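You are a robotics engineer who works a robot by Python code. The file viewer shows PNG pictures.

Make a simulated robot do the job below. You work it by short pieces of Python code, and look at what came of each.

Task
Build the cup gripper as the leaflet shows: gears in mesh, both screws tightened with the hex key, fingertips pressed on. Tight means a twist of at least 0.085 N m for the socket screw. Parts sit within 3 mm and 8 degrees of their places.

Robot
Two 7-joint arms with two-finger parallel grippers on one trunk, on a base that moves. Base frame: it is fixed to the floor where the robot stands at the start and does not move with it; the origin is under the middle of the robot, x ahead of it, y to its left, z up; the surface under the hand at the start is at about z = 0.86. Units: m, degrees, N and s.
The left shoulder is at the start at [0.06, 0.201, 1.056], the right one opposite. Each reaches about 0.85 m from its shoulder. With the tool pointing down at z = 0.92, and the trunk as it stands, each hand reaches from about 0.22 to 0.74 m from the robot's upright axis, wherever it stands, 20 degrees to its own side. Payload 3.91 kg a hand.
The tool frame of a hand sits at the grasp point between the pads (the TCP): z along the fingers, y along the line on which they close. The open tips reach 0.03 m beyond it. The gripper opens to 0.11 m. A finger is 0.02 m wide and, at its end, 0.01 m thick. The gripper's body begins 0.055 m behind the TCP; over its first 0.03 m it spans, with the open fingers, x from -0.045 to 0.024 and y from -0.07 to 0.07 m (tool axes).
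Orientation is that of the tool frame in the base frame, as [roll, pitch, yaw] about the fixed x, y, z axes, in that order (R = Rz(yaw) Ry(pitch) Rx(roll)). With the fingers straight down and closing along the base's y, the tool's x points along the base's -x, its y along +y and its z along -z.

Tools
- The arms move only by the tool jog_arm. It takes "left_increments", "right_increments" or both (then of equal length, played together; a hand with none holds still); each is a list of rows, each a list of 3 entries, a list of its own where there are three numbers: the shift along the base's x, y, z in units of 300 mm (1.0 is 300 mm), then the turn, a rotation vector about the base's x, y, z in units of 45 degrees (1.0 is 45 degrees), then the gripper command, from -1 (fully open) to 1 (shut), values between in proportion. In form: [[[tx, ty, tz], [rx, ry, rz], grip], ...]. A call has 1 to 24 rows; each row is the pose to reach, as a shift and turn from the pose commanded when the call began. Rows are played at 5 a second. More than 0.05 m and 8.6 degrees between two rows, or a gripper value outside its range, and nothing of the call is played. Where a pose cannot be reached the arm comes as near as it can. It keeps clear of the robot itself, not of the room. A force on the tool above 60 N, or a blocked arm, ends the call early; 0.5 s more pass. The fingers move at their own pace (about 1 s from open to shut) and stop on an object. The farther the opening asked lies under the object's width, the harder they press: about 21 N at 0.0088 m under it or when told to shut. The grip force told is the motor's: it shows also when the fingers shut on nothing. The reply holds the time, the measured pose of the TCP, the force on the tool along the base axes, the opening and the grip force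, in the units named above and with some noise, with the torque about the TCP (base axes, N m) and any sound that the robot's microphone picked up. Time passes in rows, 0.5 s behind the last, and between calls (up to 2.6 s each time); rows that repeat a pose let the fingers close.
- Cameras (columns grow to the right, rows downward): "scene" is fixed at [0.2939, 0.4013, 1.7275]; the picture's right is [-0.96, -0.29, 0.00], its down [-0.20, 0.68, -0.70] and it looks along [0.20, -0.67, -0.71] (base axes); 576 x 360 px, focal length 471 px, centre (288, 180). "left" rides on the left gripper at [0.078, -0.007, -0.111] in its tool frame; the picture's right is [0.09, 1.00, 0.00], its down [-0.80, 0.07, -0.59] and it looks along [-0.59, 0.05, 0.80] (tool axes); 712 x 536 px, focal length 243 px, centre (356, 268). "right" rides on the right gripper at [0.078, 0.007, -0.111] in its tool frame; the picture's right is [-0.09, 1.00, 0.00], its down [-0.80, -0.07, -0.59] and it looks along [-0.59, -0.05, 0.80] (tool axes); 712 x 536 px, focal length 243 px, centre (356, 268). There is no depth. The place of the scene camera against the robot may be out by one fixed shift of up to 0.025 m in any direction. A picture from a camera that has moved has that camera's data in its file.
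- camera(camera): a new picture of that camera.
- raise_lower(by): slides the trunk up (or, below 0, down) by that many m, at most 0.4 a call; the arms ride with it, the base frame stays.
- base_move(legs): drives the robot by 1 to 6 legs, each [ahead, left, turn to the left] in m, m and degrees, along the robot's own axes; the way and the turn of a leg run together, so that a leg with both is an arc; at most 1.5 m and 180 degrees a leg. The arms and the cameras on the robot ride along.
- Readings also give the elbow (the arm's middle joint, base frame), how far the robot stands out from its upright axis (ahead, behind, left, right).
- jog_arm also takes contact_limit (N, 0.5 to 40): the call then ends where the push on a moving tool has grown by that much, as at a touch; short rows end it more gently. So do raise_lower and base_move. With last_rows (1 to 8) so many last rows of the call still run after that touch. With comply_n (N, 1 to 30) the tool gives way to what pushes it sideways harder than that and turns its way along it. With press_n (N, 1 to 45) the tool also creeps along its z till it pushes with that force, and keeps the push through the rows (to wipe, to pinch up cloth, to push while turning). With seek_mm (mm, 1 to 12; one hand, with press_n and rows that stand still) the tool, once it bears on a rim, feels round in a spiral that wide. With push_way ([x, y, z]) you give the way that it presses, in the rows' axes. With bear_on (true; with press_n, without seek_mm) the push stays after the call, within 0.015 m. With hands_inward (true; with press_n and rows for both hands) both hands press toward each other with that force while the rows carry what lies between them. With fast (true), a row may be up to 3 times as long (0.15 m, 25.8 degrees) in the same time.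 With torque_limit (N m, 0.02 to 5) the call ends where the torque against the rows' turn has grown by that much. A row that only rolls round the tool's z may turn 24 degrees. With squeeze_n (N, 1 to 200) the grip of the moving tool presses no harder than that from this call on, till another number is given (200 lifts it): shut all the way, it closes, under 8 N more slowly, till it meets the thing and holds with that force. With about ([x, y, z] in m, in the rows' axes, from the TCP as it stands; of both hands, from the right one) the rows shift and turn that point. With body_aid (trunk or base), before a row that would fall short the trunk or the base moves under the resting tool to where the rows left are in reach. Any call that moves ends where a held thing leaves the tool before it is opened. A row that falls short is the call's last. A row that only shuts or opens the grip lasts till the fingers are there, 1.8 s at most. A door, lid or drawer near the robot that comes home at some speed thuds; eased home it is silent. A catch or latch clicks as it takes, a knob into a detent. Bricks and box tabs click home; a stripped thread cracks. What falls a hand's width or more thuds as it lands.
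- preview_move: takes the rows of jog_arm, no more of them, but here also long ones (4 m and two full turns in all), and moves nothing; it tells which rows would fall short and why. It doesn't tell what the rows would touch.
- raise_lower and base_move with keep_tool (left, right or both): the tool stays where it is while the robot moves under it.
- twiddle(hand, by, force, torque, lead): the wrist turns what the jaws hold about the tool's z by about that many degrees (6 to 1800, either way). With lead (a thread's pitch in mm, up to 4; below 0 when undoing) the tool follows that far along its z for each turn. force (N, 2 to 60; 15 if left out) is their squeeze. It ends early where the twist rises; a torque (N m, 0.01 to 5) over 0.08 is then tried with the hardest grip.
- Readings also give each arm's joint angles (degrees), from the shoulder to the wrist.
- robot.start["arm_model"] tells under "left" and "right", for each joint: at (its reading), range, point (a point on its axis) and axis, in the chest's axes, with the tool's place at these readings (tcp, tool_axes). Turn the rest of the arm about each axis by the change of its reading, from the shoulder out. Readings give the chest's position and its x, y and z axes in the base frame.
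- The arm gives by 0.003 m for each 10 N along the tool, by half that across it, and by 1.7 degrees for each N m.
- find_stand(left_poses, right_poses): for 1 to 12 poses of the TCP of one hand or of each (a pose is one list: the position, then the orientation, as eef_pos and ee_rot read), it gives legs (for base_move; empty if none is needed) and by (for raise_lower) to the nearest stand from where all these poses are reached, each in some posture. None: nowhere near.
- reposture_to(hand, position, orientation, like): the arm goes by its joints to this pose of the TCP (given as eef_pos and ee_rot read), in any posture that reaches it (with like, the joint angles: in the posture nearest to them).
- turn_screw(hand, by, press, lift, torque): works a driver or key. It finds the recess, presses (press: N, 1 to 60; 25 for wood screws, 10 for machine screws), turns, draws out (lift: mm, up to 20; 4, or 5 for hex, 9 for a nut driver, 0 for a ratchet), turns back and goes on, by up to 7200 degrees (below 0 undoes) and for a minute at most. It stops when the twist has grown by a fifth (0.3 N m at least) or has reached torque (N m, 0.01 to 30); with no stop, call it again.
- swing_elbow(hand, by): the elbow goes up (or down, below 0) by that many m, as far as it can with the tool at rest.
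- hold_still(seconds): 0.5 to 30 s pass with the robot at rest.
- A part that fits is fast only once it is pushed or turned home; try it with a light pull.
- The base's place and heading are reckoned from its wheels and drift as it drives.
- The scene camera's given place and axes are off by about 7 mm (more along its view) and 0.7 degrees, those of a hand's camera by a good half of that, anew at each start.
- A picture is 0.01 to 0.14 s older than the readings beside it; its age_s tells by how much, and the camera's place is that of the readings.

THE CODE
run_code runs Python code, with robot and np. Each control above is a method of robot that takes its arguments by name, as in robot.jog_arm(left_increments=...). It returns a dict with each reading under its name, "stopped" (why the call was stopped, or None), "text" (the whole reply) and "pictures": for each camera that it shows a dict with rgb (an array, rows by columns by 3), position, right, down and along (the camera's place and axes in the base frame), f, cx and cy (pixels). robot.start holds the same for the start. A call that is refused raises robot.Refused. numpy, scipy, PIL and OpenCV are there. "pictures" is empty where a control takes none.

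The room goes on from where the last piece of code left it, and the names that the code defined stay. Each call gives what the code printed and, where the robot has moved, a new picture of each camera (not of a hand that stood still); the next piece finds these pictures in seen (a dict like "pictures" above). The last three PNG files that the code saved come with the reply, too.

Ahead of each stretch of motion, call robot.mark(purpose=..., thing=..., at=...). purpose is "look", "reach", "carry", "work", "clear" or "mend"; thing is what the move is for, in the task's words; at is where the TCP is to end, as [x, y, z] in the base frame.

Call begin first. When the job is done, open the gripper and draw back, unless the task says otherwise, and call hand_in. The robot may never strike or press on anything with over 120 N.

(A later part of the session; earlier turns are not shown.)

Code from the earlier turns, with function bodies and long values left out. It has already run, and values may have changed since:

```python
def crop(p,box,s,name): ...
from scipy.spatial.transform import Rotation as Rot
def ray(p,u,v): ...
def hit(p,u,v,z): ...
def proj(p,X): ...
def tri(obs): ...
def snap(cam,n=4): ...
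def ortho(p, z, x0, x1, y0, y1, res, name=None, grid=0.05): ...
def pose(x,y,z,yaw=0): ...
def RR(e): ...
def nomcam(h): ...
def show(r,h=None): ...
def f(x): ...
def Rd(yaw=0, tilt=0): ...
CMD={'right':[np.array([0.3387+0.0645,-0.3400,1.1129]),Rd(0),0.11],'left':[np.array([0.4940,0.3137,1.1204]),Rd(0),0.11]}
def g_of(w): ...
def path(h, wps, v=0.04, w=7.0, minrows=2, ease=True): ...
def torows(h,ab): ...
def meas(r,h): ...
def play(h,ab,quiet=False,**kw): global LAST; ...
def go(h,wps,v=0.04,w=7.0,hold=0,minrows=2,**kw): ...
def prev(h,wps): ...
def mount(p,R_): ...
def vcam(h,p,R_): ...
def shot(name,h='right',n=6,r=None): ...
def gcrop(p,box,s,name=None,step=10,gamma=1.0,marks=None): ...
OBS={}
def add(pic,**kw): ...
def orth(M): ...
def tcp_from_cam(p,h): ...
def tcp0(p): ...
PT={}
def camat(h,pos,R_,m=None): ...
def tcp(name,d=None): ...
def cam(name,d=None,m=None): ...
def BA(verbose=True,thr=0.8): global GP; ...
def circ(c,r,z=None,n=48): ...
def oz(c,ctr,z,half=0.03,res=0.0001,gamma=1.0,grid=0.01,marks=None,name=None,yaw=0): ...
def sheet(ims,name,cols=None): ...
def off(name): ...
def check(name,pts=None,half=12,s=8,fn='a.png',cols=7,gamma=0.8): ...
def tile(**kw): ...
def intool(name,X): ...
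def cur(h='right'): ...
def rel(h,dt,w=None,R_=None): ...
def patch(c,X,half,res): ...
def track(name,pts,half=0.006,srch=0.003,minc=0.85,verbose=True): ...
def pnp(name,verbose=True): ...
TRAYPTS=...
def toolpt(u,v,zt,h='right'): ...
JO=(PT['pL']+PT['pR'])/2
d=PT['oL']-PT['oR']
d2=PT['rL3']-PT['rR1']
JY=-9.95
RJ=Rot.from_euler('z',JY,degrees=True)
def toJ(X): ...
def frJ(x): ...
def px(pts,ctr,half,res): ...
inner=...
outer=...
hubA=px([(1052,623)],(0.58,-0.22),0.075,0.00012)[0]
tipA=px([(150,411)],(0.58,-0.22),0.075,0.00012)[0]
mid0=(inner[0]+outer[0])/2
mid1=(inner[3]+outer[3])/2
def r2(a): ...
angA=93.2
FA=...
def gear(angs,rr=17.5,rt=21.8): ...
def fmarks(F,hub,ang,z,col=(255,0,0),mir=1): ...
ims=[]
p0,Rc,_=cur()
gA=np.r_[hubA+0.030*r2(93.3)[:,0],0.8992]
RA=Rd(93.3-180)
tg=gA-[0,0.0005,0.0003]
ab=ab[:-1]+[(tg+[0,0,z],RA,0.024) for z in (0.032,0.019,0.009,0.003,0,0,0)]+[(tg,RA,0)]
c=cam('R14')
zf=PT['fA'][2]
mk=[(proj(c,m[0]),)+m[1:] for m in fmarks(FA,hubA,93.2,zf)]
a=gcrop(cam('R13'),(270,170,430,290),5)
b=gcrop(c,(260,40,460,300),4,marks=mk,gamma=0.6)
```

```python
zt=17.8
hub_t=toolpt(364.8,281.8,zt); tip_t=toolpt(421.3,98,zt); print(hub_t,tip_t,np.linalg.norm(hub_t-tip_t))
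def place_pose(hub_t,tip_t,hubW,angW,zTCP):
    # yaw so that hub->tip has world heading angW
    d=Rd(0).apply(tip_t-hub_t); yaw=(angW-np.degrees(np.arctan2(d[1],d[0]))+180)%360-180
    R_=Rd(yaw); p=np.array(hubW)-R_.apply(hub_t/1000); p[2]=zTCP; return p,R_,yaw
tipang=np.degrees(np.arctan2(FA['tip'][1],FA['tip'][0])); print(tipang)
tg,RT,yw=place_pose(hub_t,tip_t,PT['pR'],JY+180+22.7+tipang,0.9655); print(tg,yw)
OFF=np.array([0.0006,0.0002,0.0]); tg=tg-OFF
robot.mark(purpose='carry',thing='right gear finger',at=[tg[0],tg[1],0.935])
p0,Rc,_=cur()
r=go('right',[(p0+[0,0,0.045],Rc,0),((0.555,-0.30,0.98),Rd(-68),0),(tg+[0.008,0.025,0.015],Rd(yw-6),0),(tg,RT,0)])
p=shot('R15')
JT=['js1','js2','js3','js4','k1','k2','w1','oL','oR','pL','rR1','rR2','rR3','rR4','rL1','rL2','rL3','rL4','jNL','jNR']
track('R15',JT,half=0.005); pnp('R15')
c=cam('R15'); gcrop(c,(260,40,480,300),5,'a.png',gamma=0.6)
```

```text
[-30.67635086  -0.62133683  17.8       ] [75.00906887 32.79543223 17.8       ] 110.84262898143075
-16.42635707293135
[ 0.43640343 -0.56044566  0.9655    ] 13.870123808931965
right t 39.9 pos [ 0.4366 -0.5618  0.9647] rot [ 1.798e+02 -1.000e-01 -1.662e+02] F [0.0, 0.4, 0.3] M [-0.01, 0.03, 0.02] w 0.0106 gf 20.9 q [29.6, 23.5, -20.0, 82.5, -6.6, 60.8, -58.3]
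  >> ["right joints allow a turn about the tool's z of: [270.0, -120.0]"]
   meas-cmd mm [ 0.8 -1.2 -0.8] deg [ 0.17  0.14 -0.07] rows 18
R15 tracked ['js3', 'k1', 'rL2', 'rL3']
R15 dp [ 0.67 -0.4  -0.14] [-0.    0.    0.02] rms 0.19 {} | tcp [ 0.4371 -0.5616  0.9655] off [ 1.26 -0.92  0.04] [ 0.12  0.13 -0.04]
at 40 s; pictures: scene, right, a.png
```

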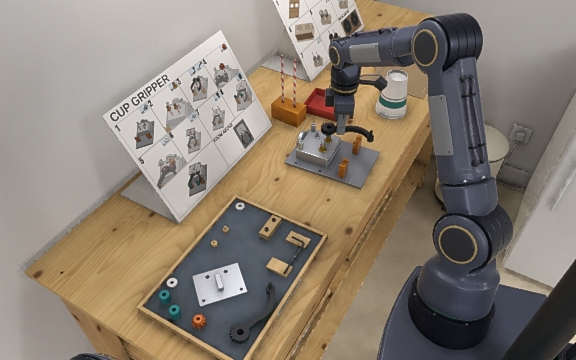

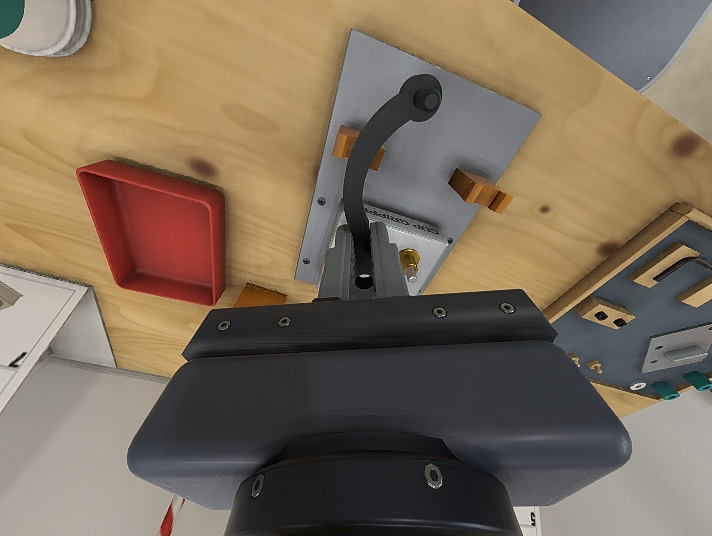

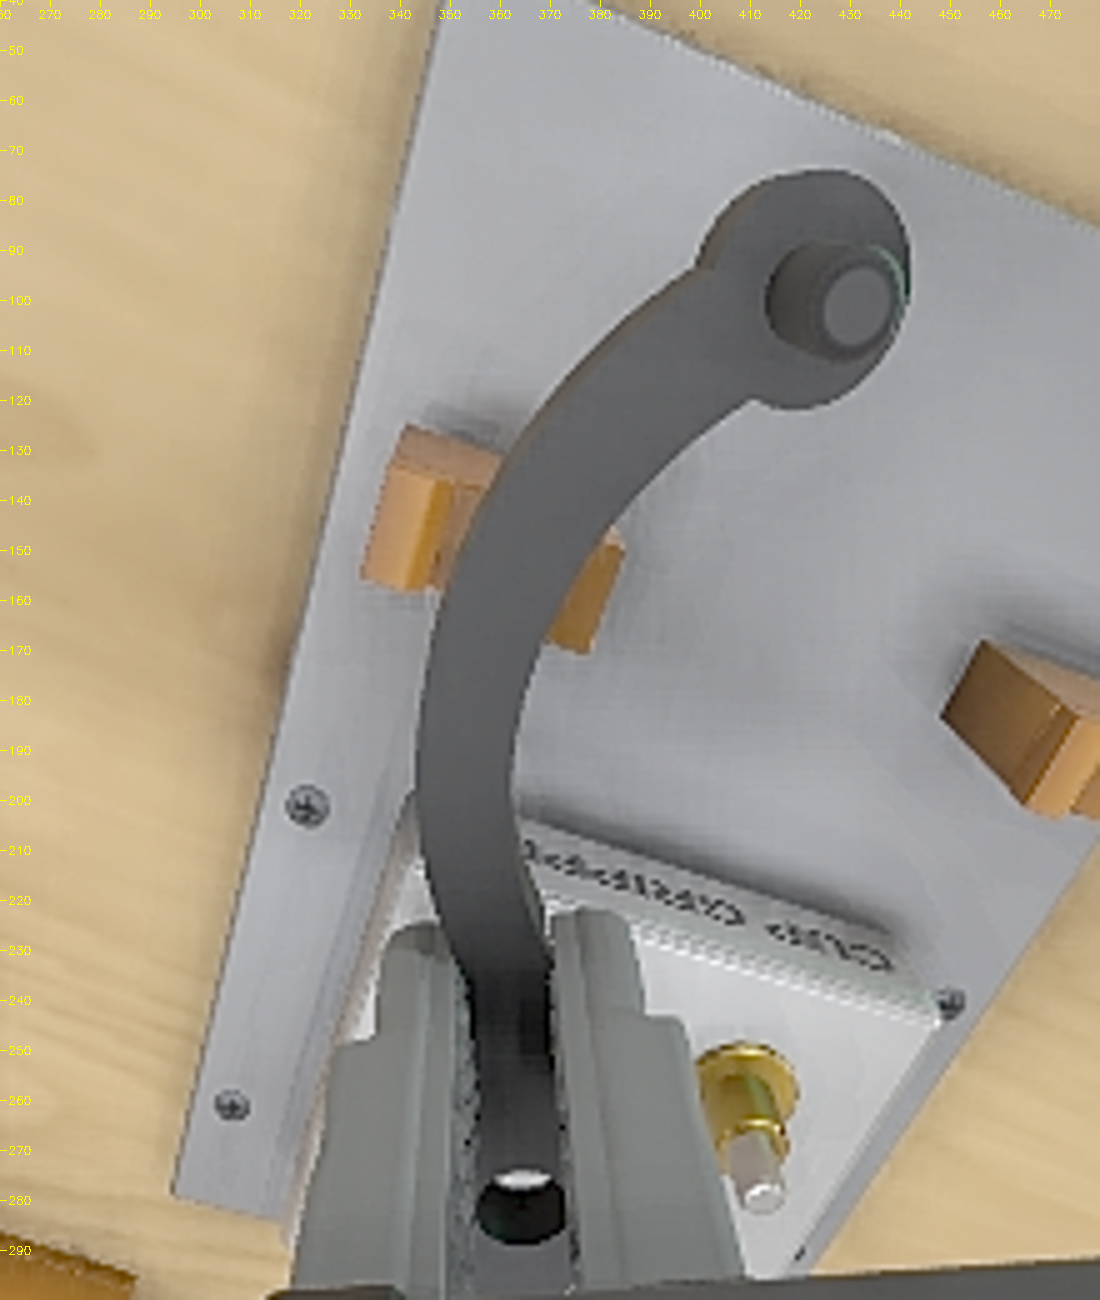

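```python
add('R15',js4=(306.3,261.1),pL=(412.7,278.9),js1=(449.8,240.6),rR2=(332,155.5),rR4=(377.8,170.8),jNR=(351.7,28.3),jNL=(542,113.3))
pnp('R15')
hub_t=toolpt(364.4,281.3,zt); tip_t=toolpt(421.6,98,zt); print(hub_t,tip_t,np.linalg.norm(hub_t-tip_t))
a,Ra=tcp('R15'); hW=a+Ra.apply(hub_t/1000); tW=a+Ra.apply(tip_t/1000)
print('hub J',toJ(hW),'pin J',toJ(PT['pR']),'arm angle',np.degrees(np.arctan2(*(tW-hW)[1::-1]))%360-tipang-JY-180)
print(intool('R15',PT['pR'])*1e3)
oz(cam('R15'),hW,hW[2],0.13,0.00025,gamma=0.6,yaw=JY,name='a.png',marks=fmarks(FA,hW,np.degrees(np.arctan2(*(tW-hW)[1::-1]))-tipang,hW[2]))
```

```text
R15 dp [ 0.77 -0.52 -0.04] [ 0.06 -0.    0.01] rms 0.42 {'jNL': [1.1, 1.1]} | tcp [ 0.4372 -0.5617  0.9656] off [ 1.37 -1.04  0.14] [ 0.19  0.13 -0.05]
[-30.18327085  -0.8725987   17.8       ] [74.99616265 32.93014077 17.8       ] 110.47777345500188
hub J [ 6.28342611e-01 -2.15182867e+01  9.47794775e+02] pin J [ 4.78107003e-02 -2.00219526e+01  9.30101287e+02] arm angle 22.378730684951222
[-30.27945131   0.66582486  35.49913987]
at 40 s; pictures: a.png
```

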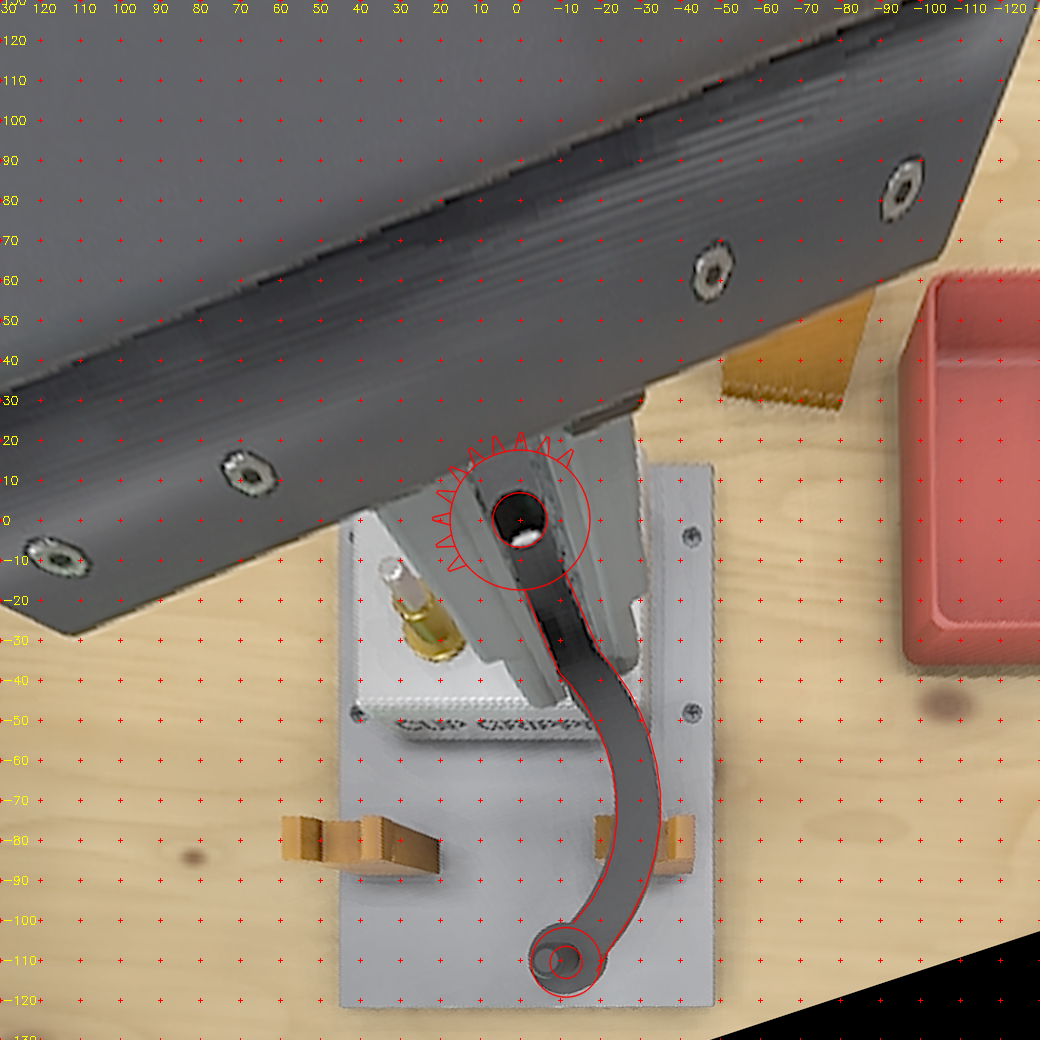

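```python
OBS.pop(('R15','jNL'));OBS.pop(('R15','jNR'))
p0,Rc,_=cur(); R1_=Rot.from_euler('z',0.3,degrees=True)*Rc
a=(p0+RJ.apply([-0.0007,0.00135,0])+[0,0,-0.0005],R1_,0); dz=0.0315
ab=[a,a]+[(a[0]+np.array([0,0,-dz])*k/8,a[1],0) for k in range(1,9)]
r=play('right',ab,contact_limit=6)
p=shot('R16'); track('R16',['js1','js2','js3','js4','k1','k2','w1','pL','rL1','rL2','rL3','rL4'],half=0.005); pnp('R16')
print('top z',tcp('R16')[0][2]-0.0178)
c=cam('R16'); gcrop(c,(260,40,480,300),5,'a.png',gamma=0.6)
```

```text
right t 42.0 pos [ 0.4363 -0.56    0.9502] rot [ 179.9   -0.2 -165.7] F [-0.9, -0.4, -0.7] M [-0.02, -0.02, 0.02] w 0.0106 gf 20.6 q [30.3, 24.6, -19.8, 83.7, -6.4, 58.4, -58.9]
STOPPED: stopped in row 8 (right hand): the force on the tool changed by as much as was asked; the commanded pose now lies on the row's line, as far along as the tool got
  >> ["right joints allow a turn about the tool's z of: [270.0, -120.0]", "stopped in row 8 (right hand): the force on the tool changed by as much as was asked; the commanded pose now lies on the row's line, as far along as the tool got"]
   meas-cmd mm [ 1.  -0.8 16.7] deg [0.05 0.22 0.13] rows 10
R16 tracked ['js1', 'js3', 'js4', 'k1', 'rL2', 'rL3']
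R16 dp [ 0.21 -0.85 -0.22] [0.01 0.01 0.02] rms 0.21 {} | tcp [ 0.4361 -0.5602  0.9502] off [ 0.78 -1.   16.67] [0.04 0.2  0.1 ]
top z 0.9323724899255323
at 42 s; pictures: scene, right, a.png
```

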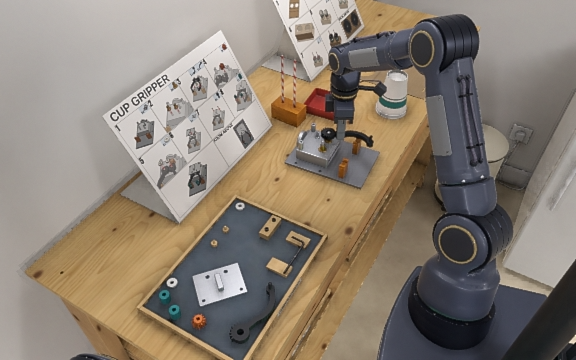

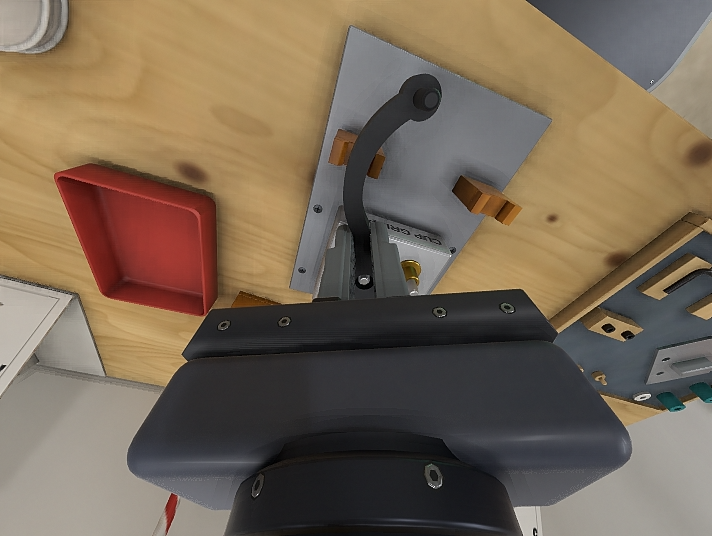

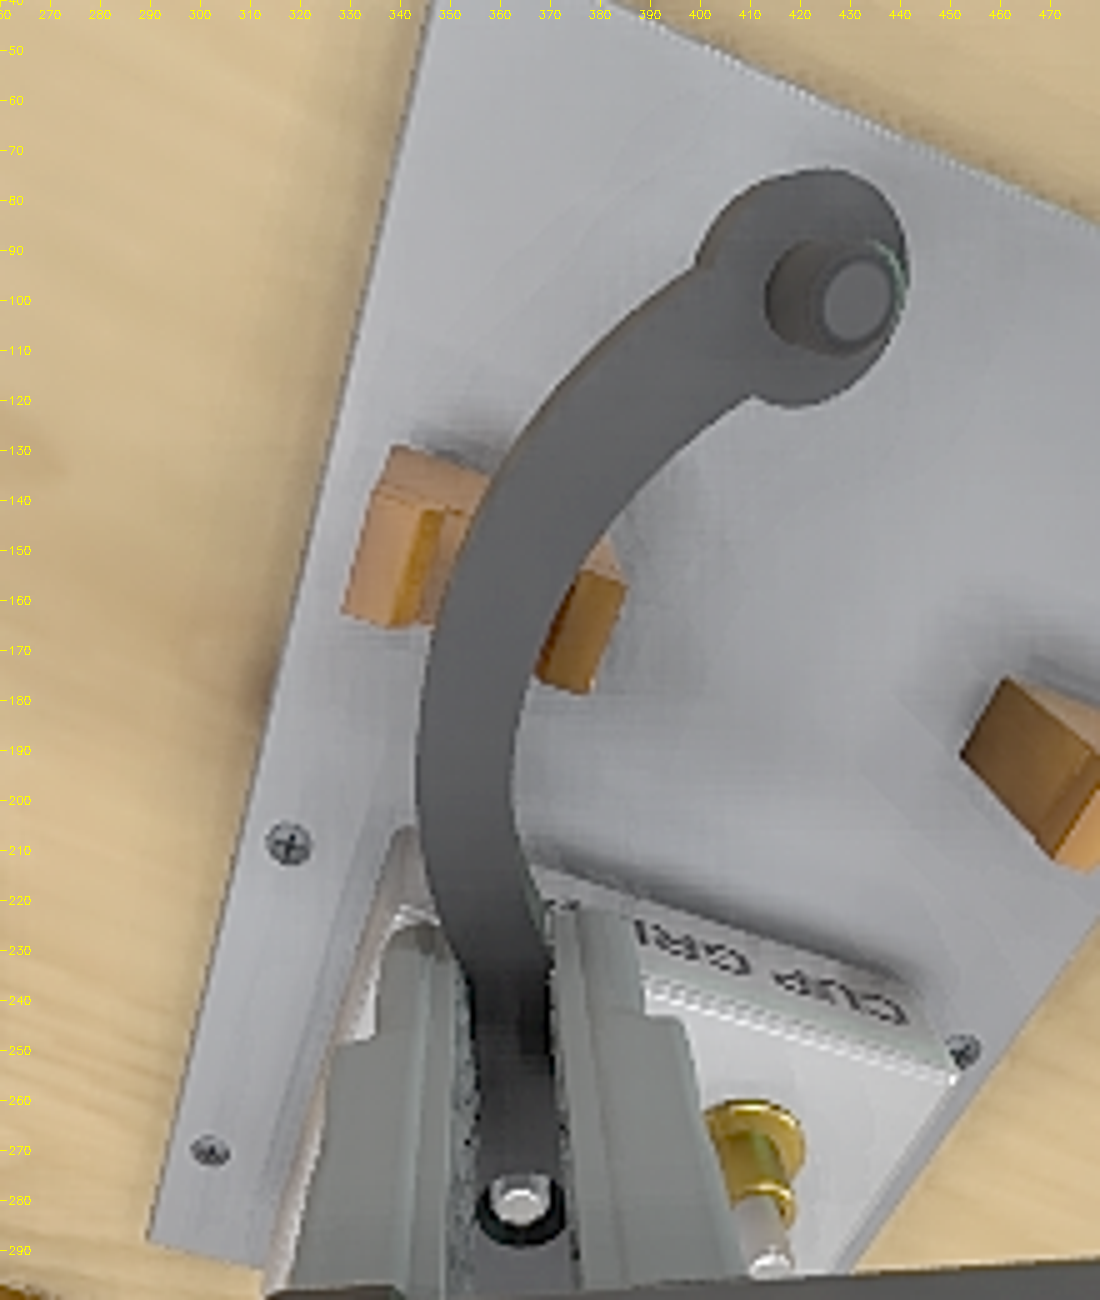

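```python
CMD['right'][0][2]=0.9502
p=shot('R16b',n=12); 
c=cam('R16'); c['rgb']=p['rgb']
a,Ra=tcp('R16')
mk=[(proj(c,circ(PT['pR'],0.003)),(255,0,0),'c')]
i1=gcrop(c,(350,268,380,296),30,gamma=0.5,step=5); i2=gcrop(cam('R15'),(350,268,380,296),30,gamma=0.5,step=5)
sheet([i1,i2],'a.png')
print(intool('R16',PT['pR'])*1e3,proj(c,PT['pR']),toolpt(364.0,281.0,20.1),toolpt(364.3,281.9,17.6))
```

```text
[-30.94212361  -1.17915181  19.97155459] [363.99192597 280.20699815] [-31.79787374  -1.23577059  20.1       ] [-30.56902717  -0.97799852  17.6       ]
at 42 s; pictures: a.png
```

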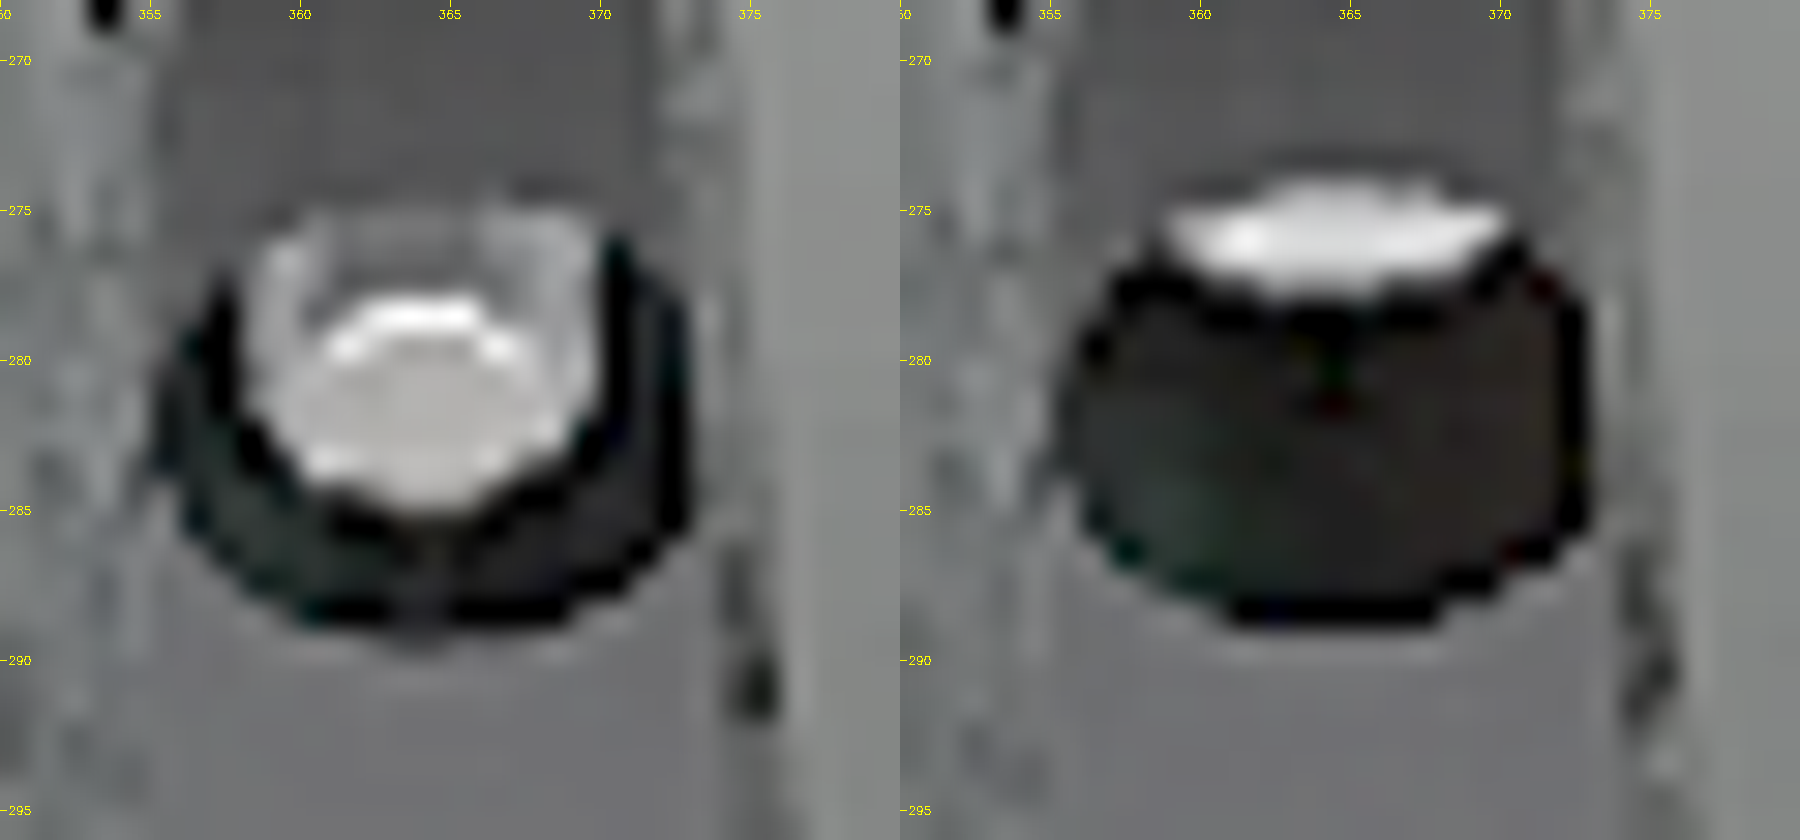

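```python
def sync(h='right',base=None):
    # after a stop: commanded z is where the tool got
    pass
a=rel('right',(-1.05,-0.25,-0.3)); dz=a[0][2]-0.9335
ab=[a,a]+[(a[0]+np.array([0,0,-dz])*k/8,a[1],0) for k in range(1,9)]
r=play('right',ab,contact_limit=5)
p=shot('R17'); track('R17',['js1','js2','js3','js4','k1','k2','w1','rL1','rL2','rL3','rL4'],half=0.005); pnp('R17')
print('top z',tcp('R17')[0][2]-0.0178)
c=cam('R17'); gcrop(c,(260,40,480,300),5,'a.png',gamma=0.6)
```

```text
right t 44.3 pos [ 0.4364 -0.5601  0.935 ] rot [ 180.    -0.3 -165.7] F [0.4, -0.3, 3.4] M [-0.03, 0.17, 0.04] w 0.0106 gf 21.3 q [30.8, 26.0, -19.6, 84.4, -6.1, 56.3, -58.9]
  >> ["right joints allow a turn about the tool's z of: [270.0, -130.0]"]
   meas-cmd mm [-0.  -0.9  1.5] deg [-0.07  0.29  0.13] rows 10
R17 tracked ['js1', 'js3', 'js4', 'k1', 'rL2', 'rL3']
R17 dp [ 0.23 -0.19 -0.24] [ 0.05  0.02 -0.01] rms 0.22 {} | tcp [ 0.4368 -0.5601  0.9355] off [ 0.4  -0.88  2.03] [0.04 0.3  0.12]
top z 0.9177324676726831
at 44 s; pictures: scene, right, a.png
```

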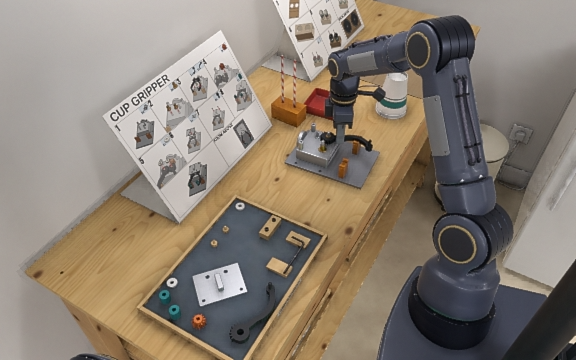

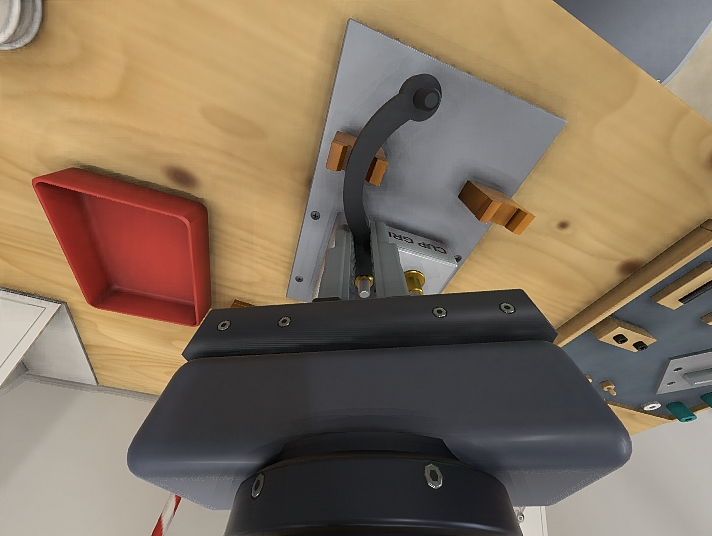

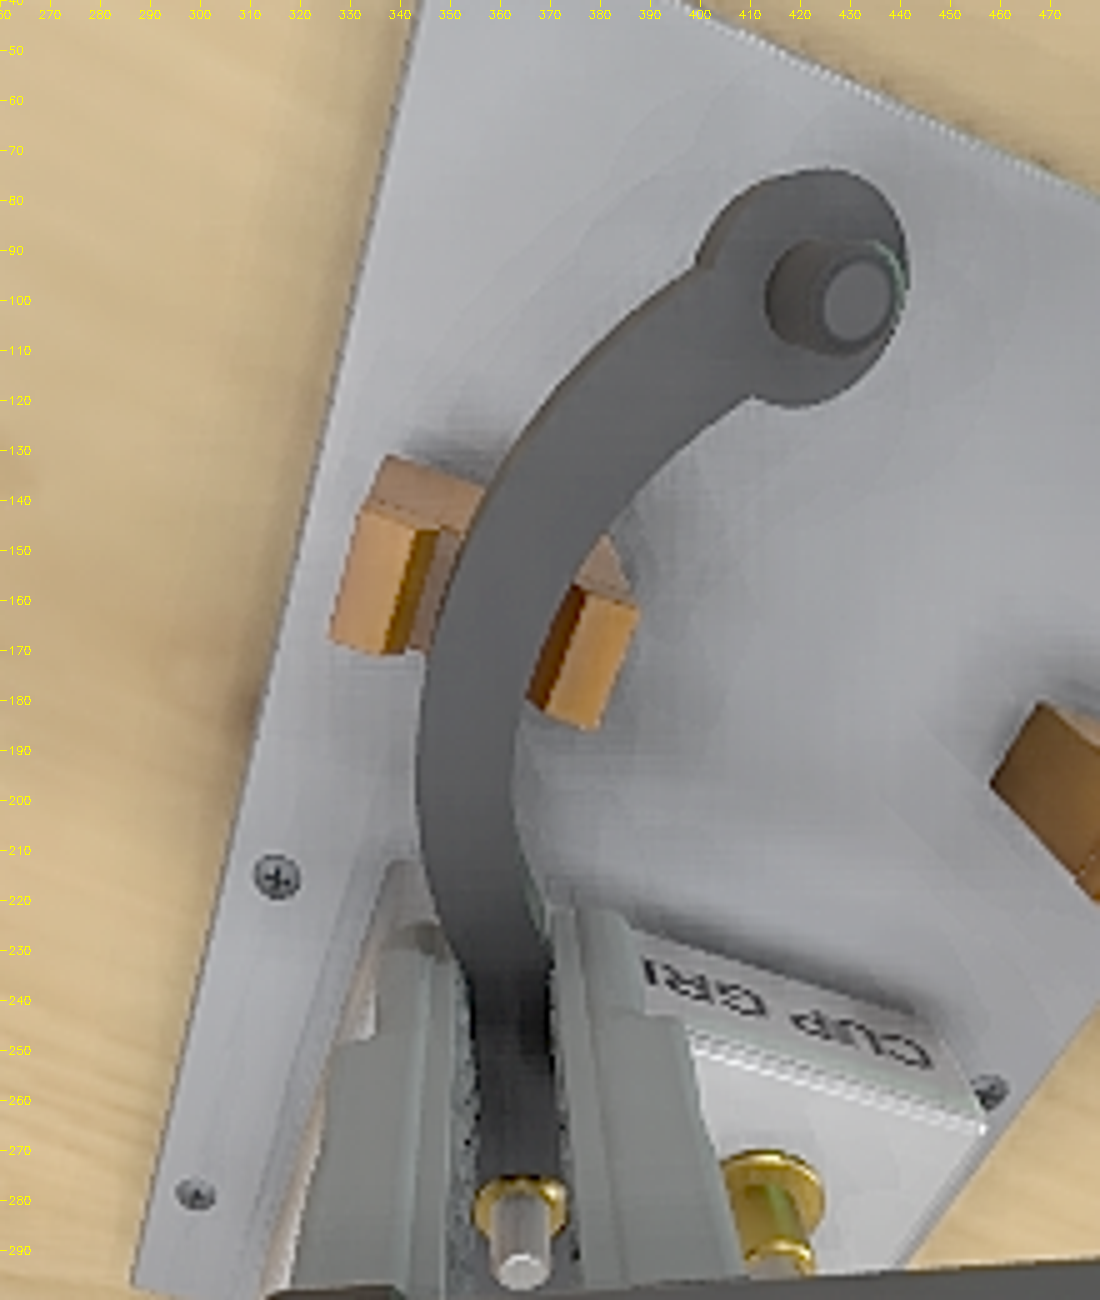

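```python
hubB=np.array([0.5067,0.0172]); tipB=np.array([0.4811,-0.0911]); angB=np.degrees(np.arctan2(*(tipB-hubB)[::-1]))+tipang; print(angB)
FB=dict(FA); FB['teeth']=-(13.7+18*np.arange(3,10))
RB=Rd(angB+180); gB=np.r_[hubB+0.030*r2(angB)[:,0],0.8995]
def padmarks(p,R_,w,z,col=(0,255,0)):
    m=[]
    for s in(1,-1):
        q=R_.apply(np.array([[0.01,s*w/2,0],[0.01,s*(w/2+0.01),0],[-0.01,s*(w/2+0.01),0],[-0.01,s*w/2,0]]))+p; q[:,2]=z; m.append((q,col,'c'))
    return m
i1=oz(cam('R3'),(0.49,-0.035),zf,0.085,0.0002,gamma=0.6,marks=fmarks(FB,hubB,angB,zf,mir=-1))
i2=oz(cam('L1'),(0.49,-0.035),0.873,0.085,0.0002,gamma=0.8,marks=padmarks(gB,RB,0.019,0.873))
sheet([i1,i2],'a.png')
print(prev('right',[(gB+[0,0,0.04],RB,0.02)]))
```

```text
-119.72583840750413
every row is in reach
at 44 s; pictures: scene, a.png
```

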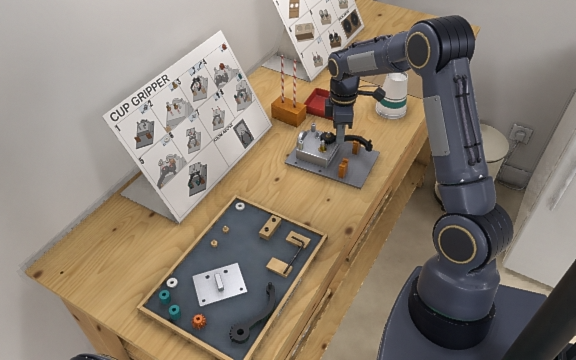

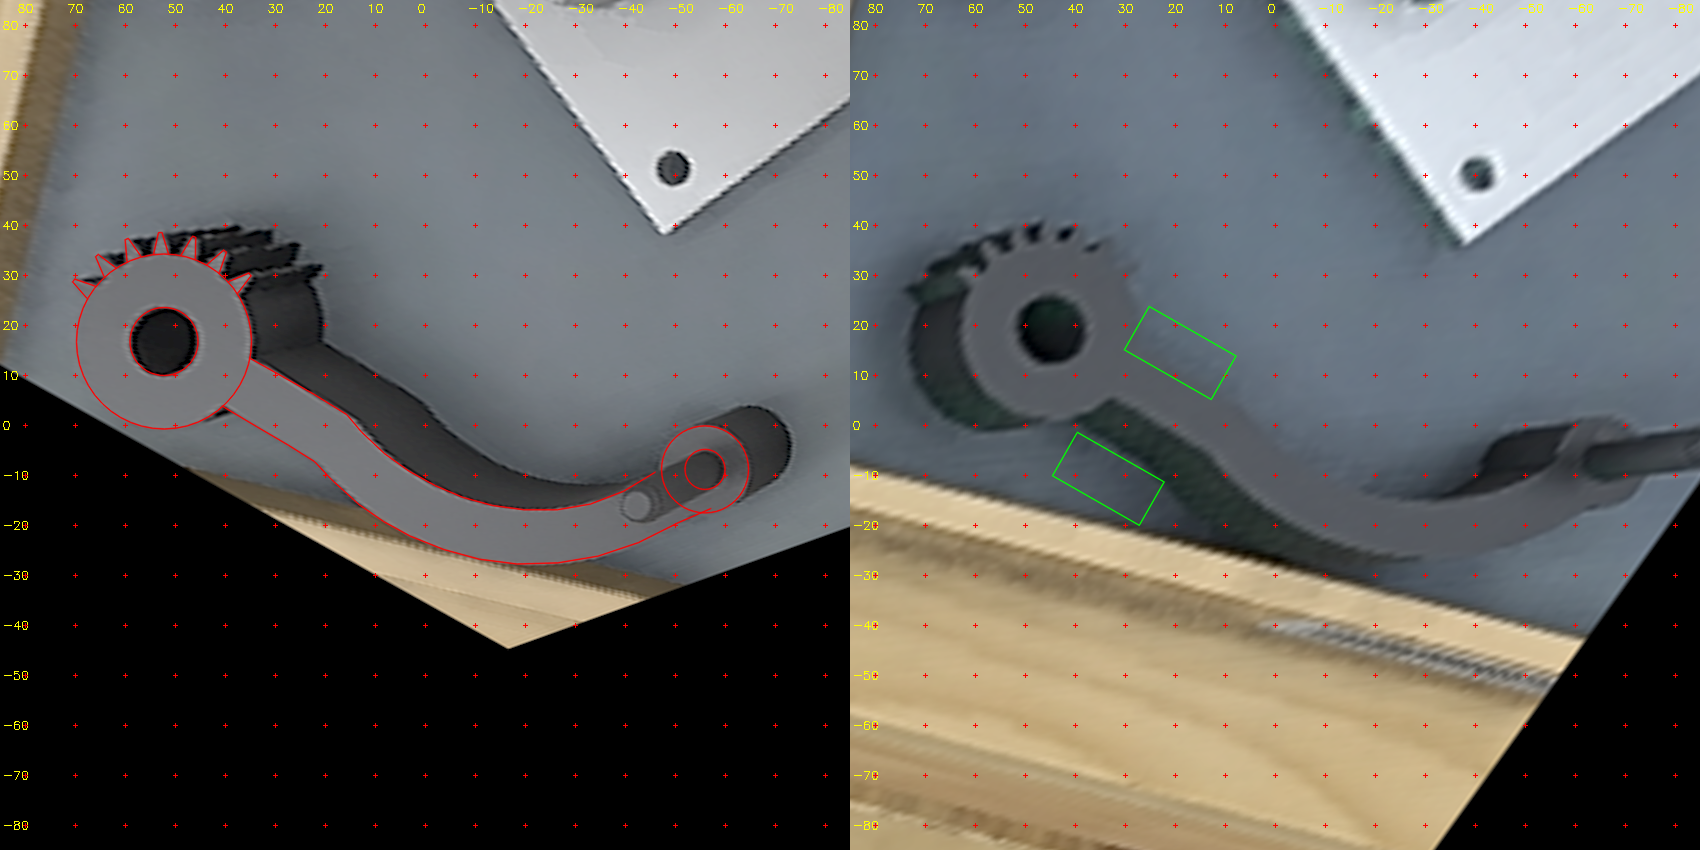

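```python
p0,Rc,_=cur()
robot.mark(purpose='clear',thing='right gear finger',at=(p0+[0,0,0.045]).tolist())
r=play('right',[(p0+[0,0,0.001],Rc,0.022)]*2+[(p0+[0,0,z],Rc,0.022) for z in (0.008,0.024,0.044)],quiet=True)
p=shot('R18',n=4)
gB=np.r_[hubB+0.029*r2(angB)[:,0],0.8995]
robot.mark(purpose='reach',thing='left gear finger',at=gB.tolist())
tg=gB+[0,-0.0007,0.016]
r=go('right',[((0.445,-0.50,0.99),Rd(18),0.022),((0.487,-0.06,0.97),Rd(56),0.02),(tg+[0,0,0.02],RB,0.018),(tg,RB,0.018)],v=0.045)
p=shot('R19'); track('R19',TRAYPTS); pnp('R19')
c=cam('R19')
mk=[(proj(c,m[0]),)+m[1:] for m in fmarks(FB,hubB,angB,zf,mir=-1)]
a=gcrop(cam('R18'),(280,80,480,300),4,gamma=0.6); b=gcrop(c,(260,40,460,300),4,marks=mk,gamma=0.6); sheet([a,b],'a.png')
print(intool('R19',gB)*1e3)
```

```text
right t 50.4 pos [ 0.494  -0.0085  0.9163] rot [-180.    -0.2 -119.6] F [0.3, -0.6, 0.4] M [-0.01, 0.0, -0.03] w 0.0186 gf 0.0 q [-25.9, 43.5, 4.1, 99.6, -26.9, 50.5, -11.6]
  >> ["right joints allow a turn about the tool's z of: [250.0, -180.0]"]
   meas-cmd mm [1.7 0.2 0.8] deg [-0.17  0.1   0.13] rows 16
R19 tracked ['h1', 'h3', 'h4', 'c1', 'c2', 'c3', 'c4', 'w2', 'kb2']
R19 dp [-0.24 -0.77  0.32] [-0.05  0.01  0.01] rms 0.43 {'w2': [0.9, 1.1]} | tcp [ 0.4936 -0.01    0.9164] off [ 1.32 -1.27  0.89] [-0.29  0.14  0.11]
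[-1.15253793  2.12385896 16.88446628]
at 50 s; pictures: scene, right, a.png
```

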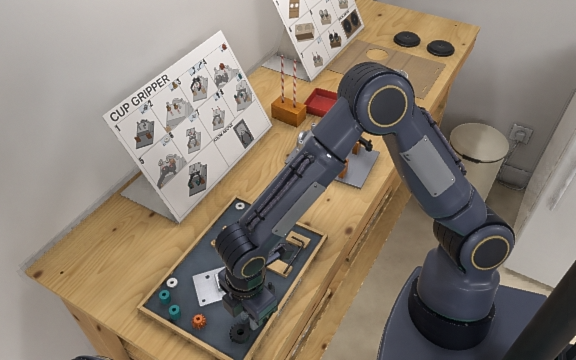

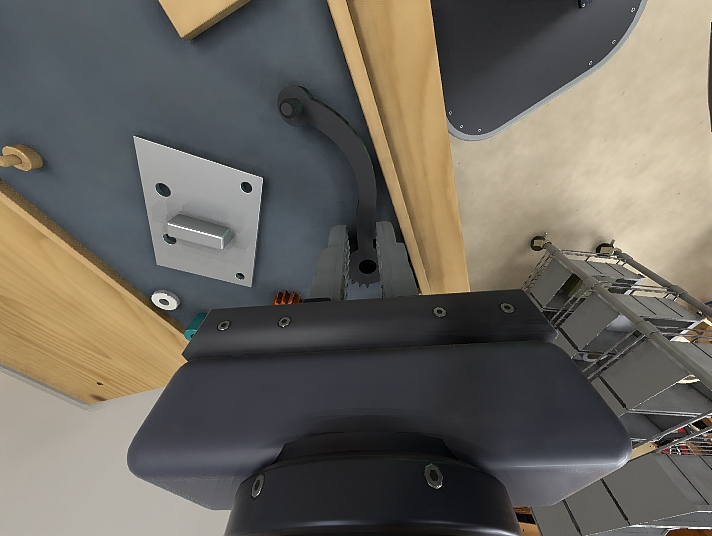

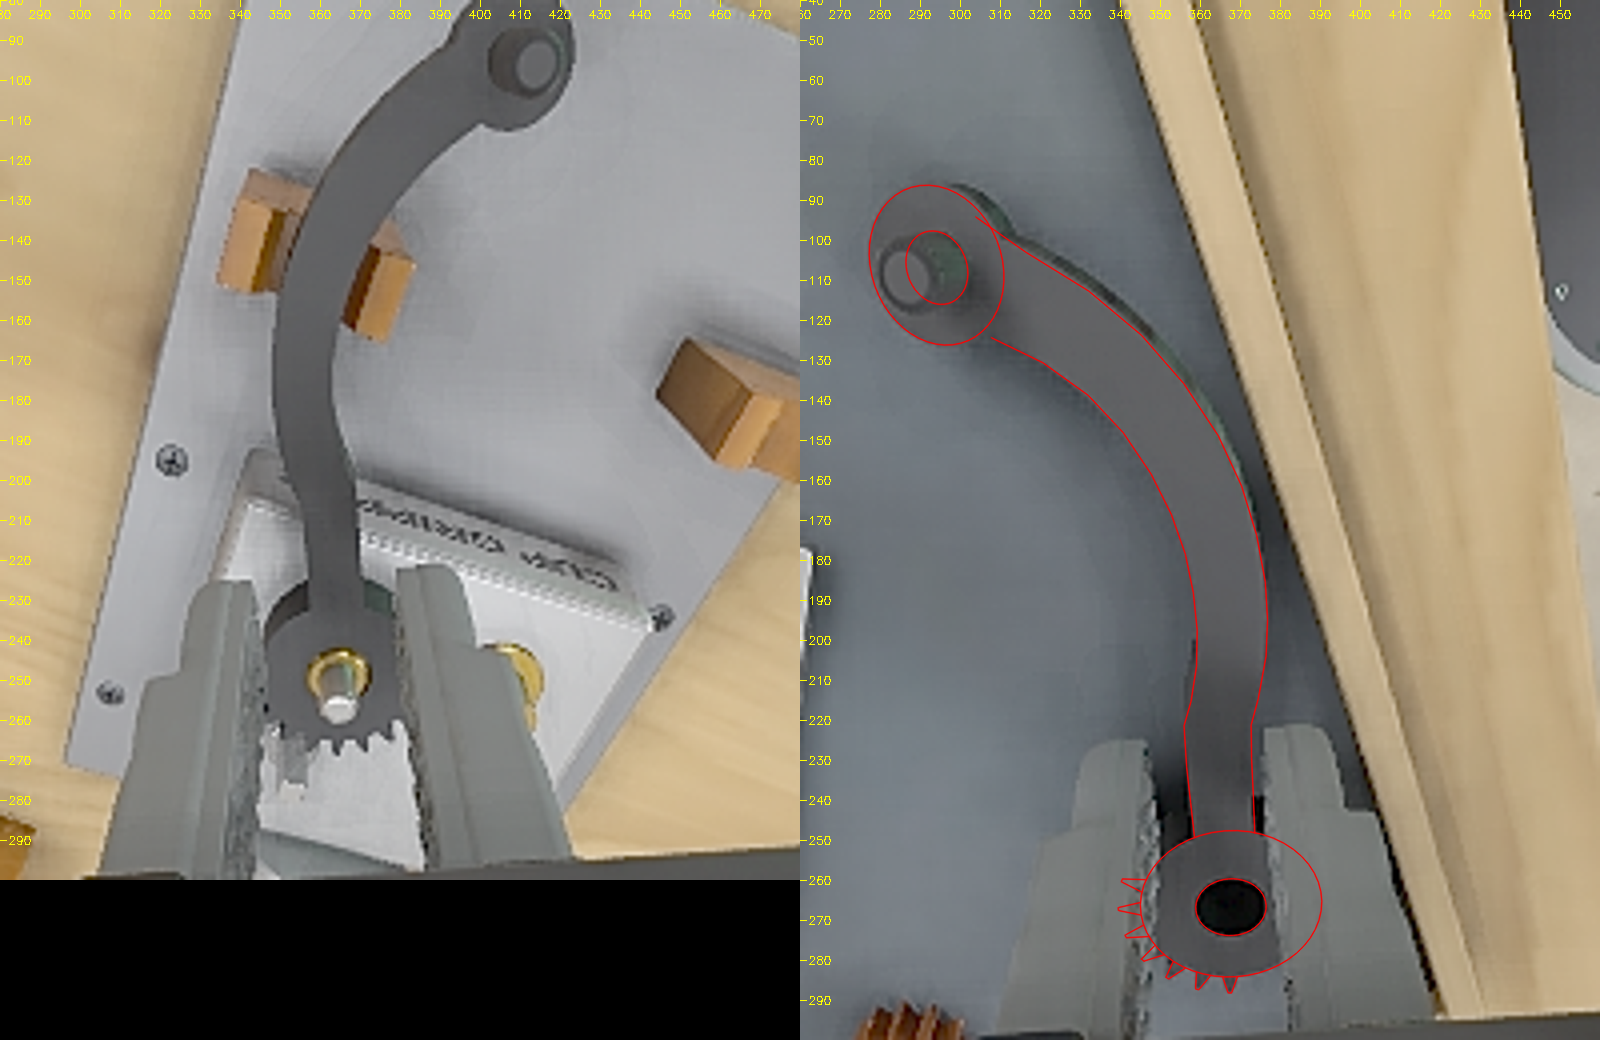

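```python
OBS.pop(('R19','w2'))
t=rel('right',(-1.1,1.8,16.9))
m=rel('right',(-1.1,1.8,3))
ab=[m]+[(t[0]+[0,0,z],t[1],t[2]) for z in (0.007,0.002,0,0)]+[(t[0],t[1],0)]
r=play('right',ab)
p=shot('R20'); track('R20',['h1','h2','h3','h4','c1','c2','c3','c4','kb2','kb1']); pnp('R20')
c=cam('R20'); ztB=(tcp('R20')[0][2]-zf)*1000; print(ztB)
mk=[(proj(c,m[0]),)+m[1:] for m in fmarks(FB,hubB,angB,zf,mir=-1)]
a=gcrop(c,(250,70,330,140),10,gamma=0.5,marks=mk); b=gcrop(c,(350,268,380,296),25,gamma=0.5,step=5,marks=mk); sheet([a,b],'a.png')
track('R18',['js1','js2','js3','js4','k1','k2','w1','rL1','rL2','rL3','rL4','rR2','rR4'],half=0.005); pnp('R18')
oz(cam('R18'),frJ([-45,-20,0]),0.917,0.08,0.00016,gamma=0.6,yaw=JY,name='b.png',marks=fmarks(FA,PT['pR'],JY+180+22.7,0.917))
```

```text
right t 52.3 pos [ 0.4933 -0.006   0.8988] rot [ 180.    -0.4 -119.5] F [0.0, -0.4, -0.6] M [-0.02, -0.03, -0.01] w 0.0104 gf 21.0 q [-26.1, 45.6, 3.5, 100.0, -27.5, 48.2, -10.6]
  >> ["right joints allow a turn about the tool's z of: [250.0, -190.0]"]
   meas-cmd mm [2.  0.8 0.2] deg [-0.35  0.2   0.23] rows 6
R20 tracked ['h1', 'h3', 'h4', 'c1', 'c2', 'c3', 'c4', 'kb2']
R20 dp [-0.54 -0.13  0.17] [-0.02  0.09 -0.06] rms 0.43 {'kb2': [-0.2, -0.9]} | tcp [ 0.4925 -0.0068  0.8997] off [1.2  0.08 1.14] [-0.41  0.23  0.07]
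18.343476804126404
R18 tracked ['js3', 'js4', 'k1', 'rL2', 'rL3', 'rR2']
R18 dp [ 0.37 -0.09  0.48] [ 0.03 -0.02  0.02] rms 0.17 {} | tcp [ 0.4371 -0.5614  0.979 ] off [ 0.7  -2.17  1.48] [0.14 0.   0.15]
at 52 s; pictures: scene, right, a.png, b.png
```

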